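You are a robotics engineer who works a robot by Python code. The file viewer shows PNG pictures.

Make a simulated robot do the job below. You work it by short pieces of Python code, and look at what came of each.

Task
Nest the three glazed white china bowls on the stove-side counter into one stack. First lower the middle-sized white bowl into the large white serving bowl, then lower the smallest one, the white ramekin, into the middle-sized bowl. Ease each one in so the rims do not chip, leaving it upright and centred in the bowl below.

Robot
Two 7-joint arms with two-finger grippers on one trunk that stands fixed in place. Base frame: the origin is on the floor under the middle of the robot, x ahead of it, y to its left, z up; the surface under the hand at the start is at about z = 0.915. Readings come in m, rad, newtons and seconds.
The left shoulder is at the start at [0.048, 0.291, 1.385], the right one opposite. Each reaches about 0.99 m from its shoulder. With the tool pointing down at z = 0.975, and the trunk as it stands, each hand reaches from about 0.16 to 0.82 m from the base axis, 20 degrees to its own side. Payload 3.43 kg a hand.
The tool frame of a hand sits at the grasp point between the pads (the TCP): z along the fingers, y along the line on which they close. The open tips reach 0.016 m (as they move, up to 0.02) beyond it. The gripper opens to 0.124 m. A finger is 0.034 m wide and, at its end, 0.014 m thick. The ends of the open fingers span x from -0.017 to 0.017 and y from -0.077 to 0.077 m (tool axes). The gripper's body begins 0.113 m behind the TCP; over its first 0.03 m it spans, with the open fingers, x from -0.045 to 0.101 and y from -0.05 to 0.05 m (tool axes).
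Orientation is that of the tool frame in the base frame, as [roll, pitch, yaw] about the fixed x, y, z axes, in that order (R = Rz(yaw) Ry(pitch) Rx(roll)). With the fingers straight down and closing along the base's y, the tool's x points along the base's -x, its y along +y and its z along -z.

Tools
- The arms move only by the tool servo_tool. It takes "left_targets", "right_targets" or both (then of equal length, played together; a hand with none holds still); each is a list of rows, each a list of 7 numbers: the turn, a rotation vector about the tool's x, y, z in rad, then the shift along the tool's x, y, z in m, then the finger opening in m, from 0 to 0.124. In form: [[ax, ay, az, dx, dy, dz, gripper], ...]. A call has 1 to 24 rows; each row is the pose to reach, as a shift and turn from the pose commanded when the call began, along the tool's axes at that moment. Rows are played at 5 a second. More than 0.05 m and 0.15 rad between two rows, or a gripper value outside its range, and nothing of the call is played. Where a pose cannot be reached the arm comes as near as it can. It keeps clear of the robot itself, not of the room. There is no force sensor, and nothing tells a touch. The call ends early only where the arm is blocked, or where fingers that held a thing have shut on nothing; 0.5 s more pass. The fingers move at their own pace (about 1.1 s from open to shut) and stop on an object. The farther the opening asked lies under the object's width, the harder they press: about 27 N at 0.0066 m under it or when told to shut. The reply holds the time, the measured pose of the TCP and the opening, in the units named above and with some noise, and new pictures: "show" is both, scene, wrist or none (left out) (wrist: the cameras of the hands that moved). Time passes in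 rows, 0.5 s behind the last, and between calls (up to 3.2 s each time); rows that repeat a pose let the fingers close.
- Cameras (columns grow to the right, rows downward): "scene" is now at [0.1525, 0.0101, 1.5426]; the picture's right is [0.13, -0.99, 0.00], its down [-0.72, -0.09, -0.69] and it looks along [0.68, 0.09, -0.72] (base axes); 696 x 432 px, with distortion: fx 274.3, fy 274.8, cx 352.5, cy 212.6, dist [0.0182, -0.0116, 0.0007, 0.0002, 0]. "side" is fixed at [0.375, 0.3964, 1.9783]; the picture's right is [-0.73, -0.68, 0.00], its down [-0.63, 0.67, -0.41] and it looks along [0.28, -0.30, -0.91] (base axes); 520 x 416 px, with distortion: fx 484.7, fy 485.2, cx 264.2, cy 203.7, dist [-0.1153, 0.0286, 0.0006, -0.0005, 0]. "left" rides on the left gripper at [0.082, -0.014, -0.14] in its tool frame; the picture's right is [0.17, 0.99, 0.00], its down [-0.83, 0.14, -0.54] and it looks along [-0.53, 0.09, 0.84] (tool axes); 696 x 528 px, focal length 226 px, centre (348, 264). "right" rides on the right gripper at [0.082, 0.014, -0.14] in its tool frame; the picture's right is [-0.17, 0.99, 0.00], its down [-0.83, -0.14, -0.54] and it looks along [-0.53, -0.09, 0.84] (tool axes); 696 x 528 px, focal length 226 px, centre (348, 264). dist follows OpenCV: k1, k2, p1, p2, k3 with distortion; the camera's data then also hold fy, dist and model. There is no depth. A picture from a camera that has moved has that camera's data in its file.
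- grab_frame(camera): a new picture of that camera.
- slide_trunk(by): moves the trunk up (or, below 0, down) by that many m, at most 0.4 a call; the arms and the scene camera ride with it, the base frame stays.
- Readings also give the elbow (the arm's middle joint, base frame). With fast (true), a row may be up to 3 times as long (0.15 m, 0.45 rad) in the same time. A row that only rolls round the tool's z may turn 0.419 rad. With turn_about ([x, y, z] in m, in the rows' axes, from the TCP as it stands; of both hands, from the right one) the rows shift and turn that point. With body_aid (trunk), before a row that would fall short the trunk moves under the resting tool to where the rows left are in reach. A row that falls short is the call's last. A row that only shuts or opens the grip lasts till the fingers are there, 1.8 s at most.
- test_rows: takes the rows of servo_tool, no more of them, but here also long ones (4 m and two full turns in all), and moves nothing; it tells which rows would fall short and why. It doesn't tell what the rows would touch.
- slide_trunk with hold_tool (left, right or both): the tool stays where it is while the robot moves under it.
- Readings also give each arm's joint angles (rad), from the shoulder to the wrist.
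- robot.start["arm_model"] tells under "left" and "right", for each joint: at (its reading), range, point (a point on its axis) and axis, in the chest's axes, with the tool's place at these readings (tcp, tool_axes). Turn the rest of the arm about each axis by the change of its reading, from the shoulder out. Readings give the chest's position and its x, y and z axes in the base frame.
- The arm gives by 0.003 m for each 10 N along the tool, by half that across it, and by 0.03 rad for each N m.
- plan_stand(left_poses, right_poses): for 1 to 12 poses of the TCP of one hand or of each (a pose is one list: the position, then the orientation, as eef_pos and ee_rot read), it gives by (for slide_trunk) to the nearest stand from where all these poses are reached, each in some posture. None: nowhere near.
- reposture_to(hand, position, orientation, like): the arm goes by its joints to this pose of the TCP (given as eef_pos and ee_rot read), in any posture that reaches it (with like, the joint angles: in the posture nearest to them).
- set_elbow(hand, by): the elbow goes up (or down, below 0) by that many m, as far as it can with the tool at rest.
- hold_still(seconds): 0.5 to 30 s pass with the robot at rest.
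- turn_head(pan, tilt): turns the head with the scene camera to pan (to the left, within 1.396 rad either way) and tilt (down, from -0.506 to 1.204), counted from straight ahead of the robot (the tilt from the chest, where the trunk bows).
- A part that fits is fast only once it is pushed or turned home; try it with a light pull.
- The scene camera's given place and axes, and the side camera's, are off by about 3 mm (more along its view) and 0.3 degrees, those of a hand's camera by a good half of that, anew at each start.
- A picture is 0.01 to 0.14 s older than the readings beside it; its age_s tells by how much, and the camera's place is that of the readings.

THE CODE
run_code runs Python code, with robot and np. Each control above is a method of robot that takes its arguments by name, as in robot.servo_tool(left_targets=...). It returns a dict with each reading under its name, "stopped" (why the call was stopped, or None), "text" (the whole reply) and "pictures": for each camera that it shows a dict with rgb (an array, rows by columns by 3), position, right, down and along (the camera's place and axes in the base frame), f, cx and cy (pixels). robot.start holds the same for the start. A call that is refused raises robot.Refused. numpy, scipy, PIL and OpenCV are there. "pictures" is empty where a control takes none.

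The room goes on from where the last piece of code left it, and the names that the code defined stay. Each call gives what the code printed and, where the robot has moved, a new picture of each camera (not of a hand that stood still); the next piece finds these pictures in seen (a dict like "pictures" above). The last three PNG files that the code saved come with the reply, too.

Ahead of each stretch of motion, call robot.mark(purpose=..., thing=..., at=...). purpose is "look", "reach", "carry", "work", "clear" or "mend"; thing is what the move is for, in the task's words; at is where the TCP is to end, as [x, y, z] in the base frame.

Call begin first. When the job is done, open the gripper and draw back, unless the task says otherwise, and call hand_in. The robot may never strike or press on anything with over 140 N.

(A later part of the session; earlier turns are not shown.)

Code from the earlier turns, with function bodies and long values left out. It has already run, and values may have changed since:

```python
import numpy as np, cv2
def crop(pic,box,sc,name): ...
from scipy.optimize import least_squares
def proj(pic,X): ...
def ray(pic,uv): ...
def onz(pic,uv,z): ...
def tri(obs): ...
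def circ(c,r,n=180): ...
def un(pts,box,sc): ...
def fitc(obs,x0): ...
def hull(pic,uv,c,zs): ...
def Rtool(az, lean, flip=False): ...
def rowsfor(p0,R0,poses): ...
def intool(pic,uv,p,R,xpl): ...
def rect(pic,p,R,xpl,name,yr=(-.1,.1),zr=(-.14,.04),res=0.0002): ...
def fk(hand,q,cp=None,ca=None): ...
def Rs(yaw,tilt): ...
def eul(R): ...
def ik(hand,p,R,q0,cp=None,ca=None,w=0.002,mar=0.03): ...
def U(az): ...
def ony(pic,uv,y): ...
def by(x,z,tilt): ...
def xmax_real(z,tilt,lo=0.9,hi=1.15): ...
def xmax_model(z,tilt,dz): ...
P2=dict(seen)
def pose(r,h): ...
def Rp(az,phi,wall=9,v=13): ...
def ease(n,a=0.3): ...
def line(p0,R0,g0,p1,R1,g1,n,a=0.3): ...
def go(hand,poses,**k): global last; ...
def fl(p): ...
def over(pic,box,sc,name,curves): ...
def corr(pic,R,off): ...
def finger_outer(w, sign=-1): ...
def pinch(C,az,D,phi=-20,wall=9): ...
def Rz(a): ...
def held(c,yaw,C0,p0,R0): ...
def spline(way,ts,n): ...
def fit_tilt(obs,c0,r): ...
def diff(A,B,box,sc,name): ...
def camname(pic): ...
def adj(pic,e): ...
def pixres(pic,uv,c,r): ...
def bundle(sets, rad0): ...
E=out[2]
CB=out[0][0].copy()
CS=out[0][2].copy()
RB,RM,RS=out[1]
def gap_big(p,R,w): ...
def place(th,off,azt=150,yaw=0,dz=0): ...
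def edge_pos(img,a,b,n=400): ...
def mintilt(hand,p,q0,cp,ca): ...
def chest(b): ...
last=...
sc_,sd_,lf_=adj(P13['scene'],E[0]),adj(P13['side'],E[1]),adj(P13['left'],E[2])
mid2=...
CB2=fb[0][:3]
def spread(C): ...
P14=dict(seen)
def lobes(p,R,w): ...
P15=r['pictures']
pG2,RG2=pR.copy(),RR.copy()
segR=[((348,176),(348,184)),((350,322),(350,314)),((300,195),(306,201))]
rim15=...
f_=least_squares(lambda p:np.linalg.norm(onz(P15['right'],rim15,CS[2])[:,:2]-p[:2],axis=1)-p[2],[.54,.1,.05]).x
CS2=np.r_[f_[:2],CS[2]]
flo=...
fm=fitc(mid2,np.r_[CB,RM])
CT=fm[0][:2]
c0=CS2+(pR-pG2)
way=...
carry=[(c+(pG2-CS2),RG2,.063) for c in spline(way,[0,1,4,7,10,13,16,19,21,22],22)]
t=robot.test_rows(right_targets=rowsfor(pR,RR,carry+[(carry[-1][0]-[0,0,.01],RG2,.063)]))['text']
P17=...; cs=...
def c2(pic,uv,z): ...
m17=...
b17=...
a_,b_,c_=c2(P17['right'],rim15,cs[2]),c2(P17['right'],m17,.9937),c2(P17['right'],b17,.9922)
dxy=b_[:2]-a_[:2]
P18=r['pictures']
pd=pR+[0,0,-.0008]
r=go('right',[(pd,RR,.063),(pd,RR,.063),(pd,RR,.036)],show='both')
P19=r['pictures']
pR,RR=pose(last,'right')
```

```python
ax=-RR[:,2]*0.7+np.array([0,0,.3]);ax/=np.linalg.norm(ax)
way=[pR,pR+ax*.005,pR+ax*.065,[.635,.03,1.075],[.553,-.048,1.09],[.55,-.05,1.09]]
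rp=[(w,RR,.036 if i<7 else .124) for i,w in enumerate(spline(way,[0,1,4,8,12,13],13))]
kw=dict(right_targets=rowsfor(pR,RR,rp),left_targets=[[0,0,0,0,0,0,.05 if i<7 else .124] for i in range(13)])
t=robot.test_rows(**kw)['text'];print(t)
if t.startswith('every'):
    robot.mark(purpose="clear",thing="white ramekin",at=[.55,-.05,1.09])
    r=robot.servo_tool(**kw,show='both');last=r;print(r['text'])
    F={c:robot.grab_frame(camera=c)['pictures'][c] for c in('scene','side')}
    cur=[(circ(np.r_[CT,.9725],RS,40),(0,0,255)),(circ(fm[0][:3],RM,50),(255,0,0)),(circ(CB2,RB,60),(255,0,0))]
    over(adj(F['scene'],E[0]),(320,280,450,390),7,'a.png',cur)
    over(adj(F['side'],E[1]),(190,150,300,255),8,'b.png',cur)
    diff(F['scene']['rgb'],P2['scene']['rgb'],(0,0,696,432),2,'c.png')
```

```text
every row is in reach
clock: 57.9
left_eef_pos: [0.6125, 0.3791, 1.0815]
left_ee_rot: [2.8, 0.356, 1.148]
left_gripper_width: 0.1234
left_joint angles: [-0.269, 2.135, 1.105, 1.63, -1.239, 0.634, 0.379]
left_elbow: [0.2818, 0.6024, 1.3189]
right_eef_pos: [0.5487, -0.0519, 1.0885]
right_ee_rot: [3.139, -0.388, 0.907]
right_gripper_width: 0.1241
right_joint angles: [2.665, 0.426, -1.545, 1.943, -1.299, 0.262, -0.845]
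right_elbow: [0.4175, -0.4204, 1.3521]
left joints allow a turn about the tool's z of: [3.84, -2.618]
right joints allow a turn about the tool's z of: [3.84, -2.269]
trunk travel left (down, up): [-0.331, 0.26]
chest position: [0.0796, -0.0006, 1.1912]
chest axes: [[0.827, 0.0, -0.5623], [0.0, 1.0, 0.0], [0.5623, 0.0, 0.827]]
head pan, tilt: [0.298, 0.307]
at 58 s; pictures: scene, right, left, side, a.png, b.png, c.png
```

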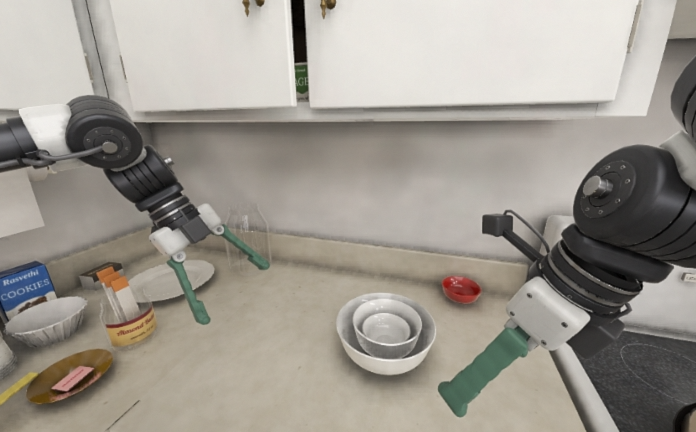

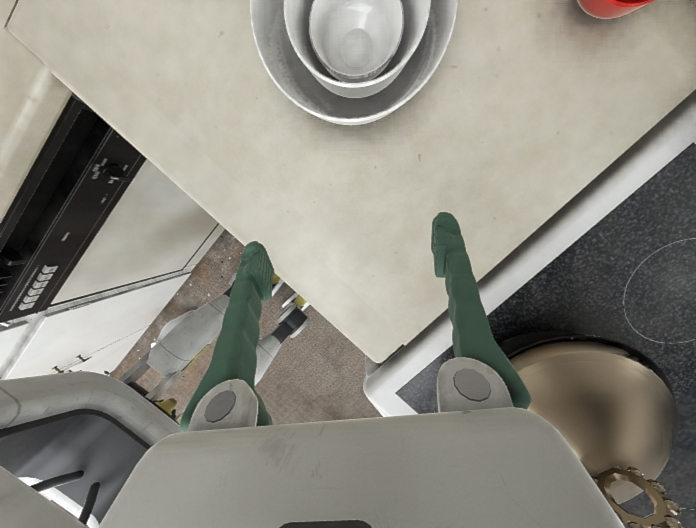

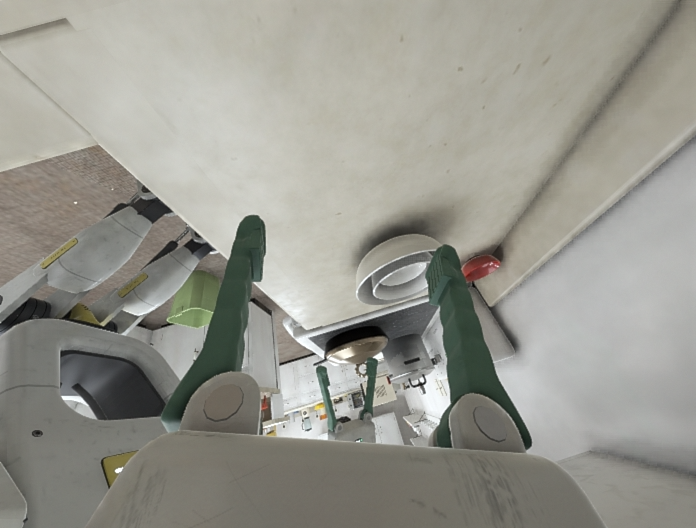

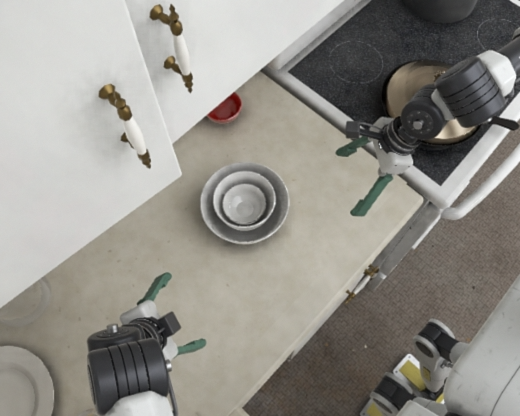

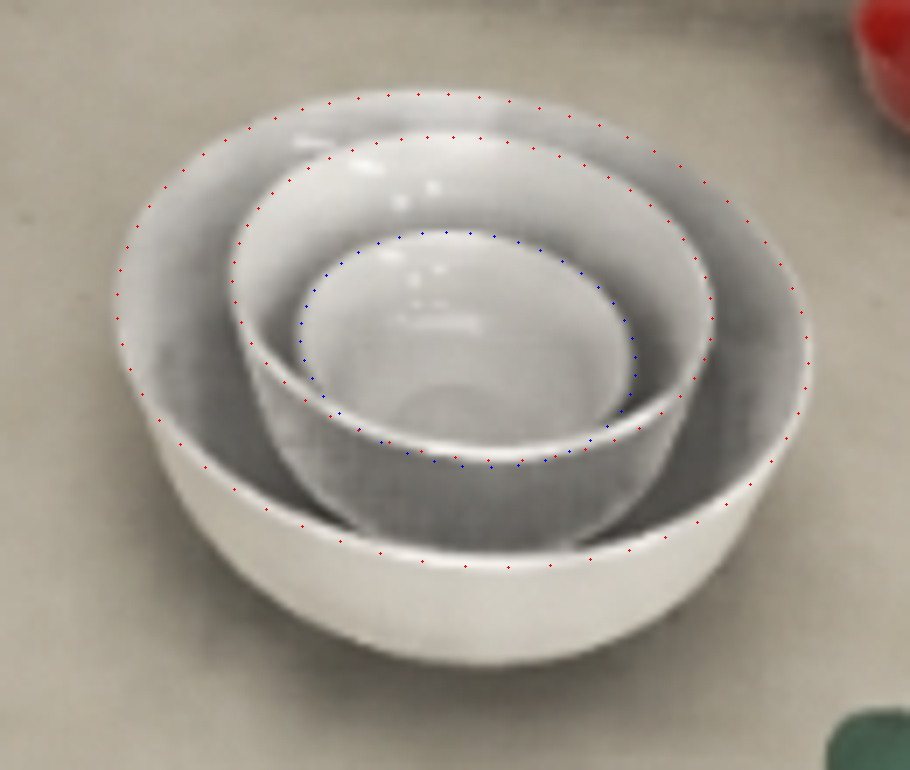

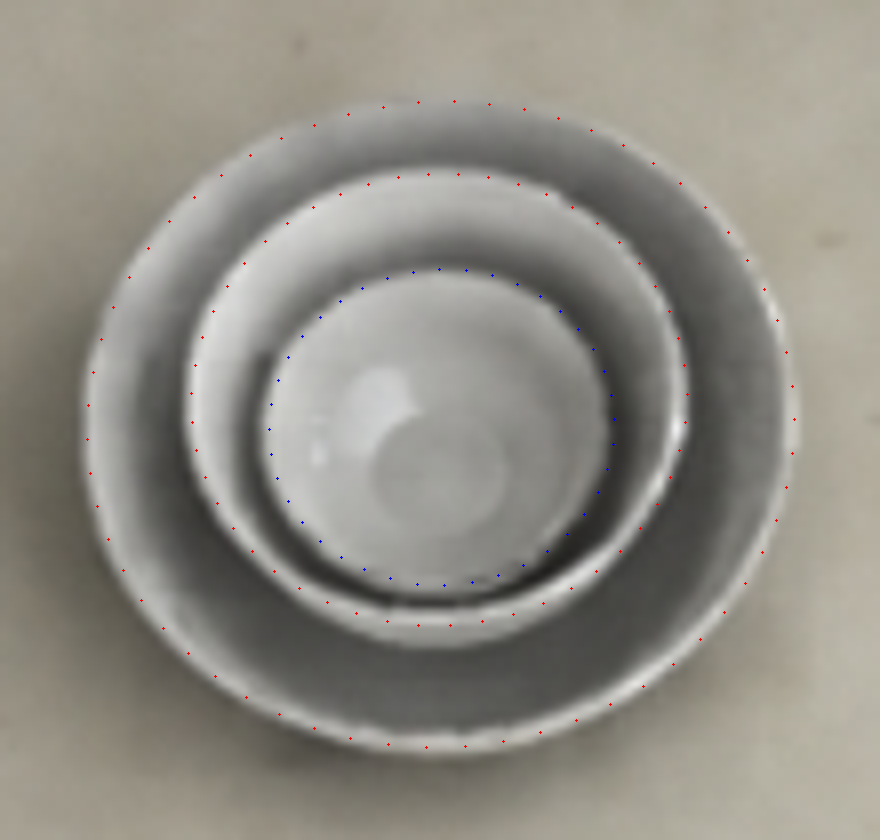

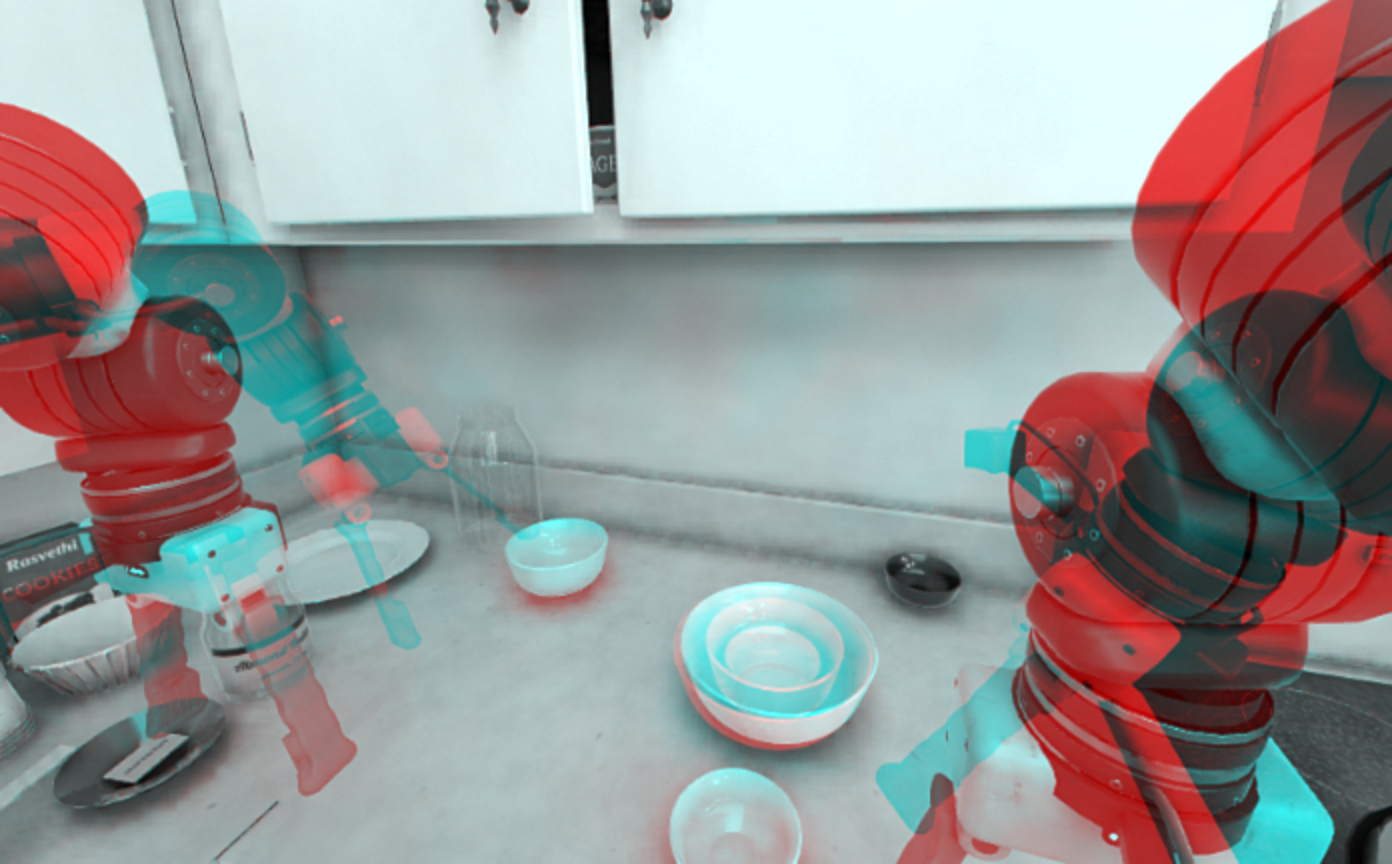

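Request:
hand_in()

```text
Handed in.
```

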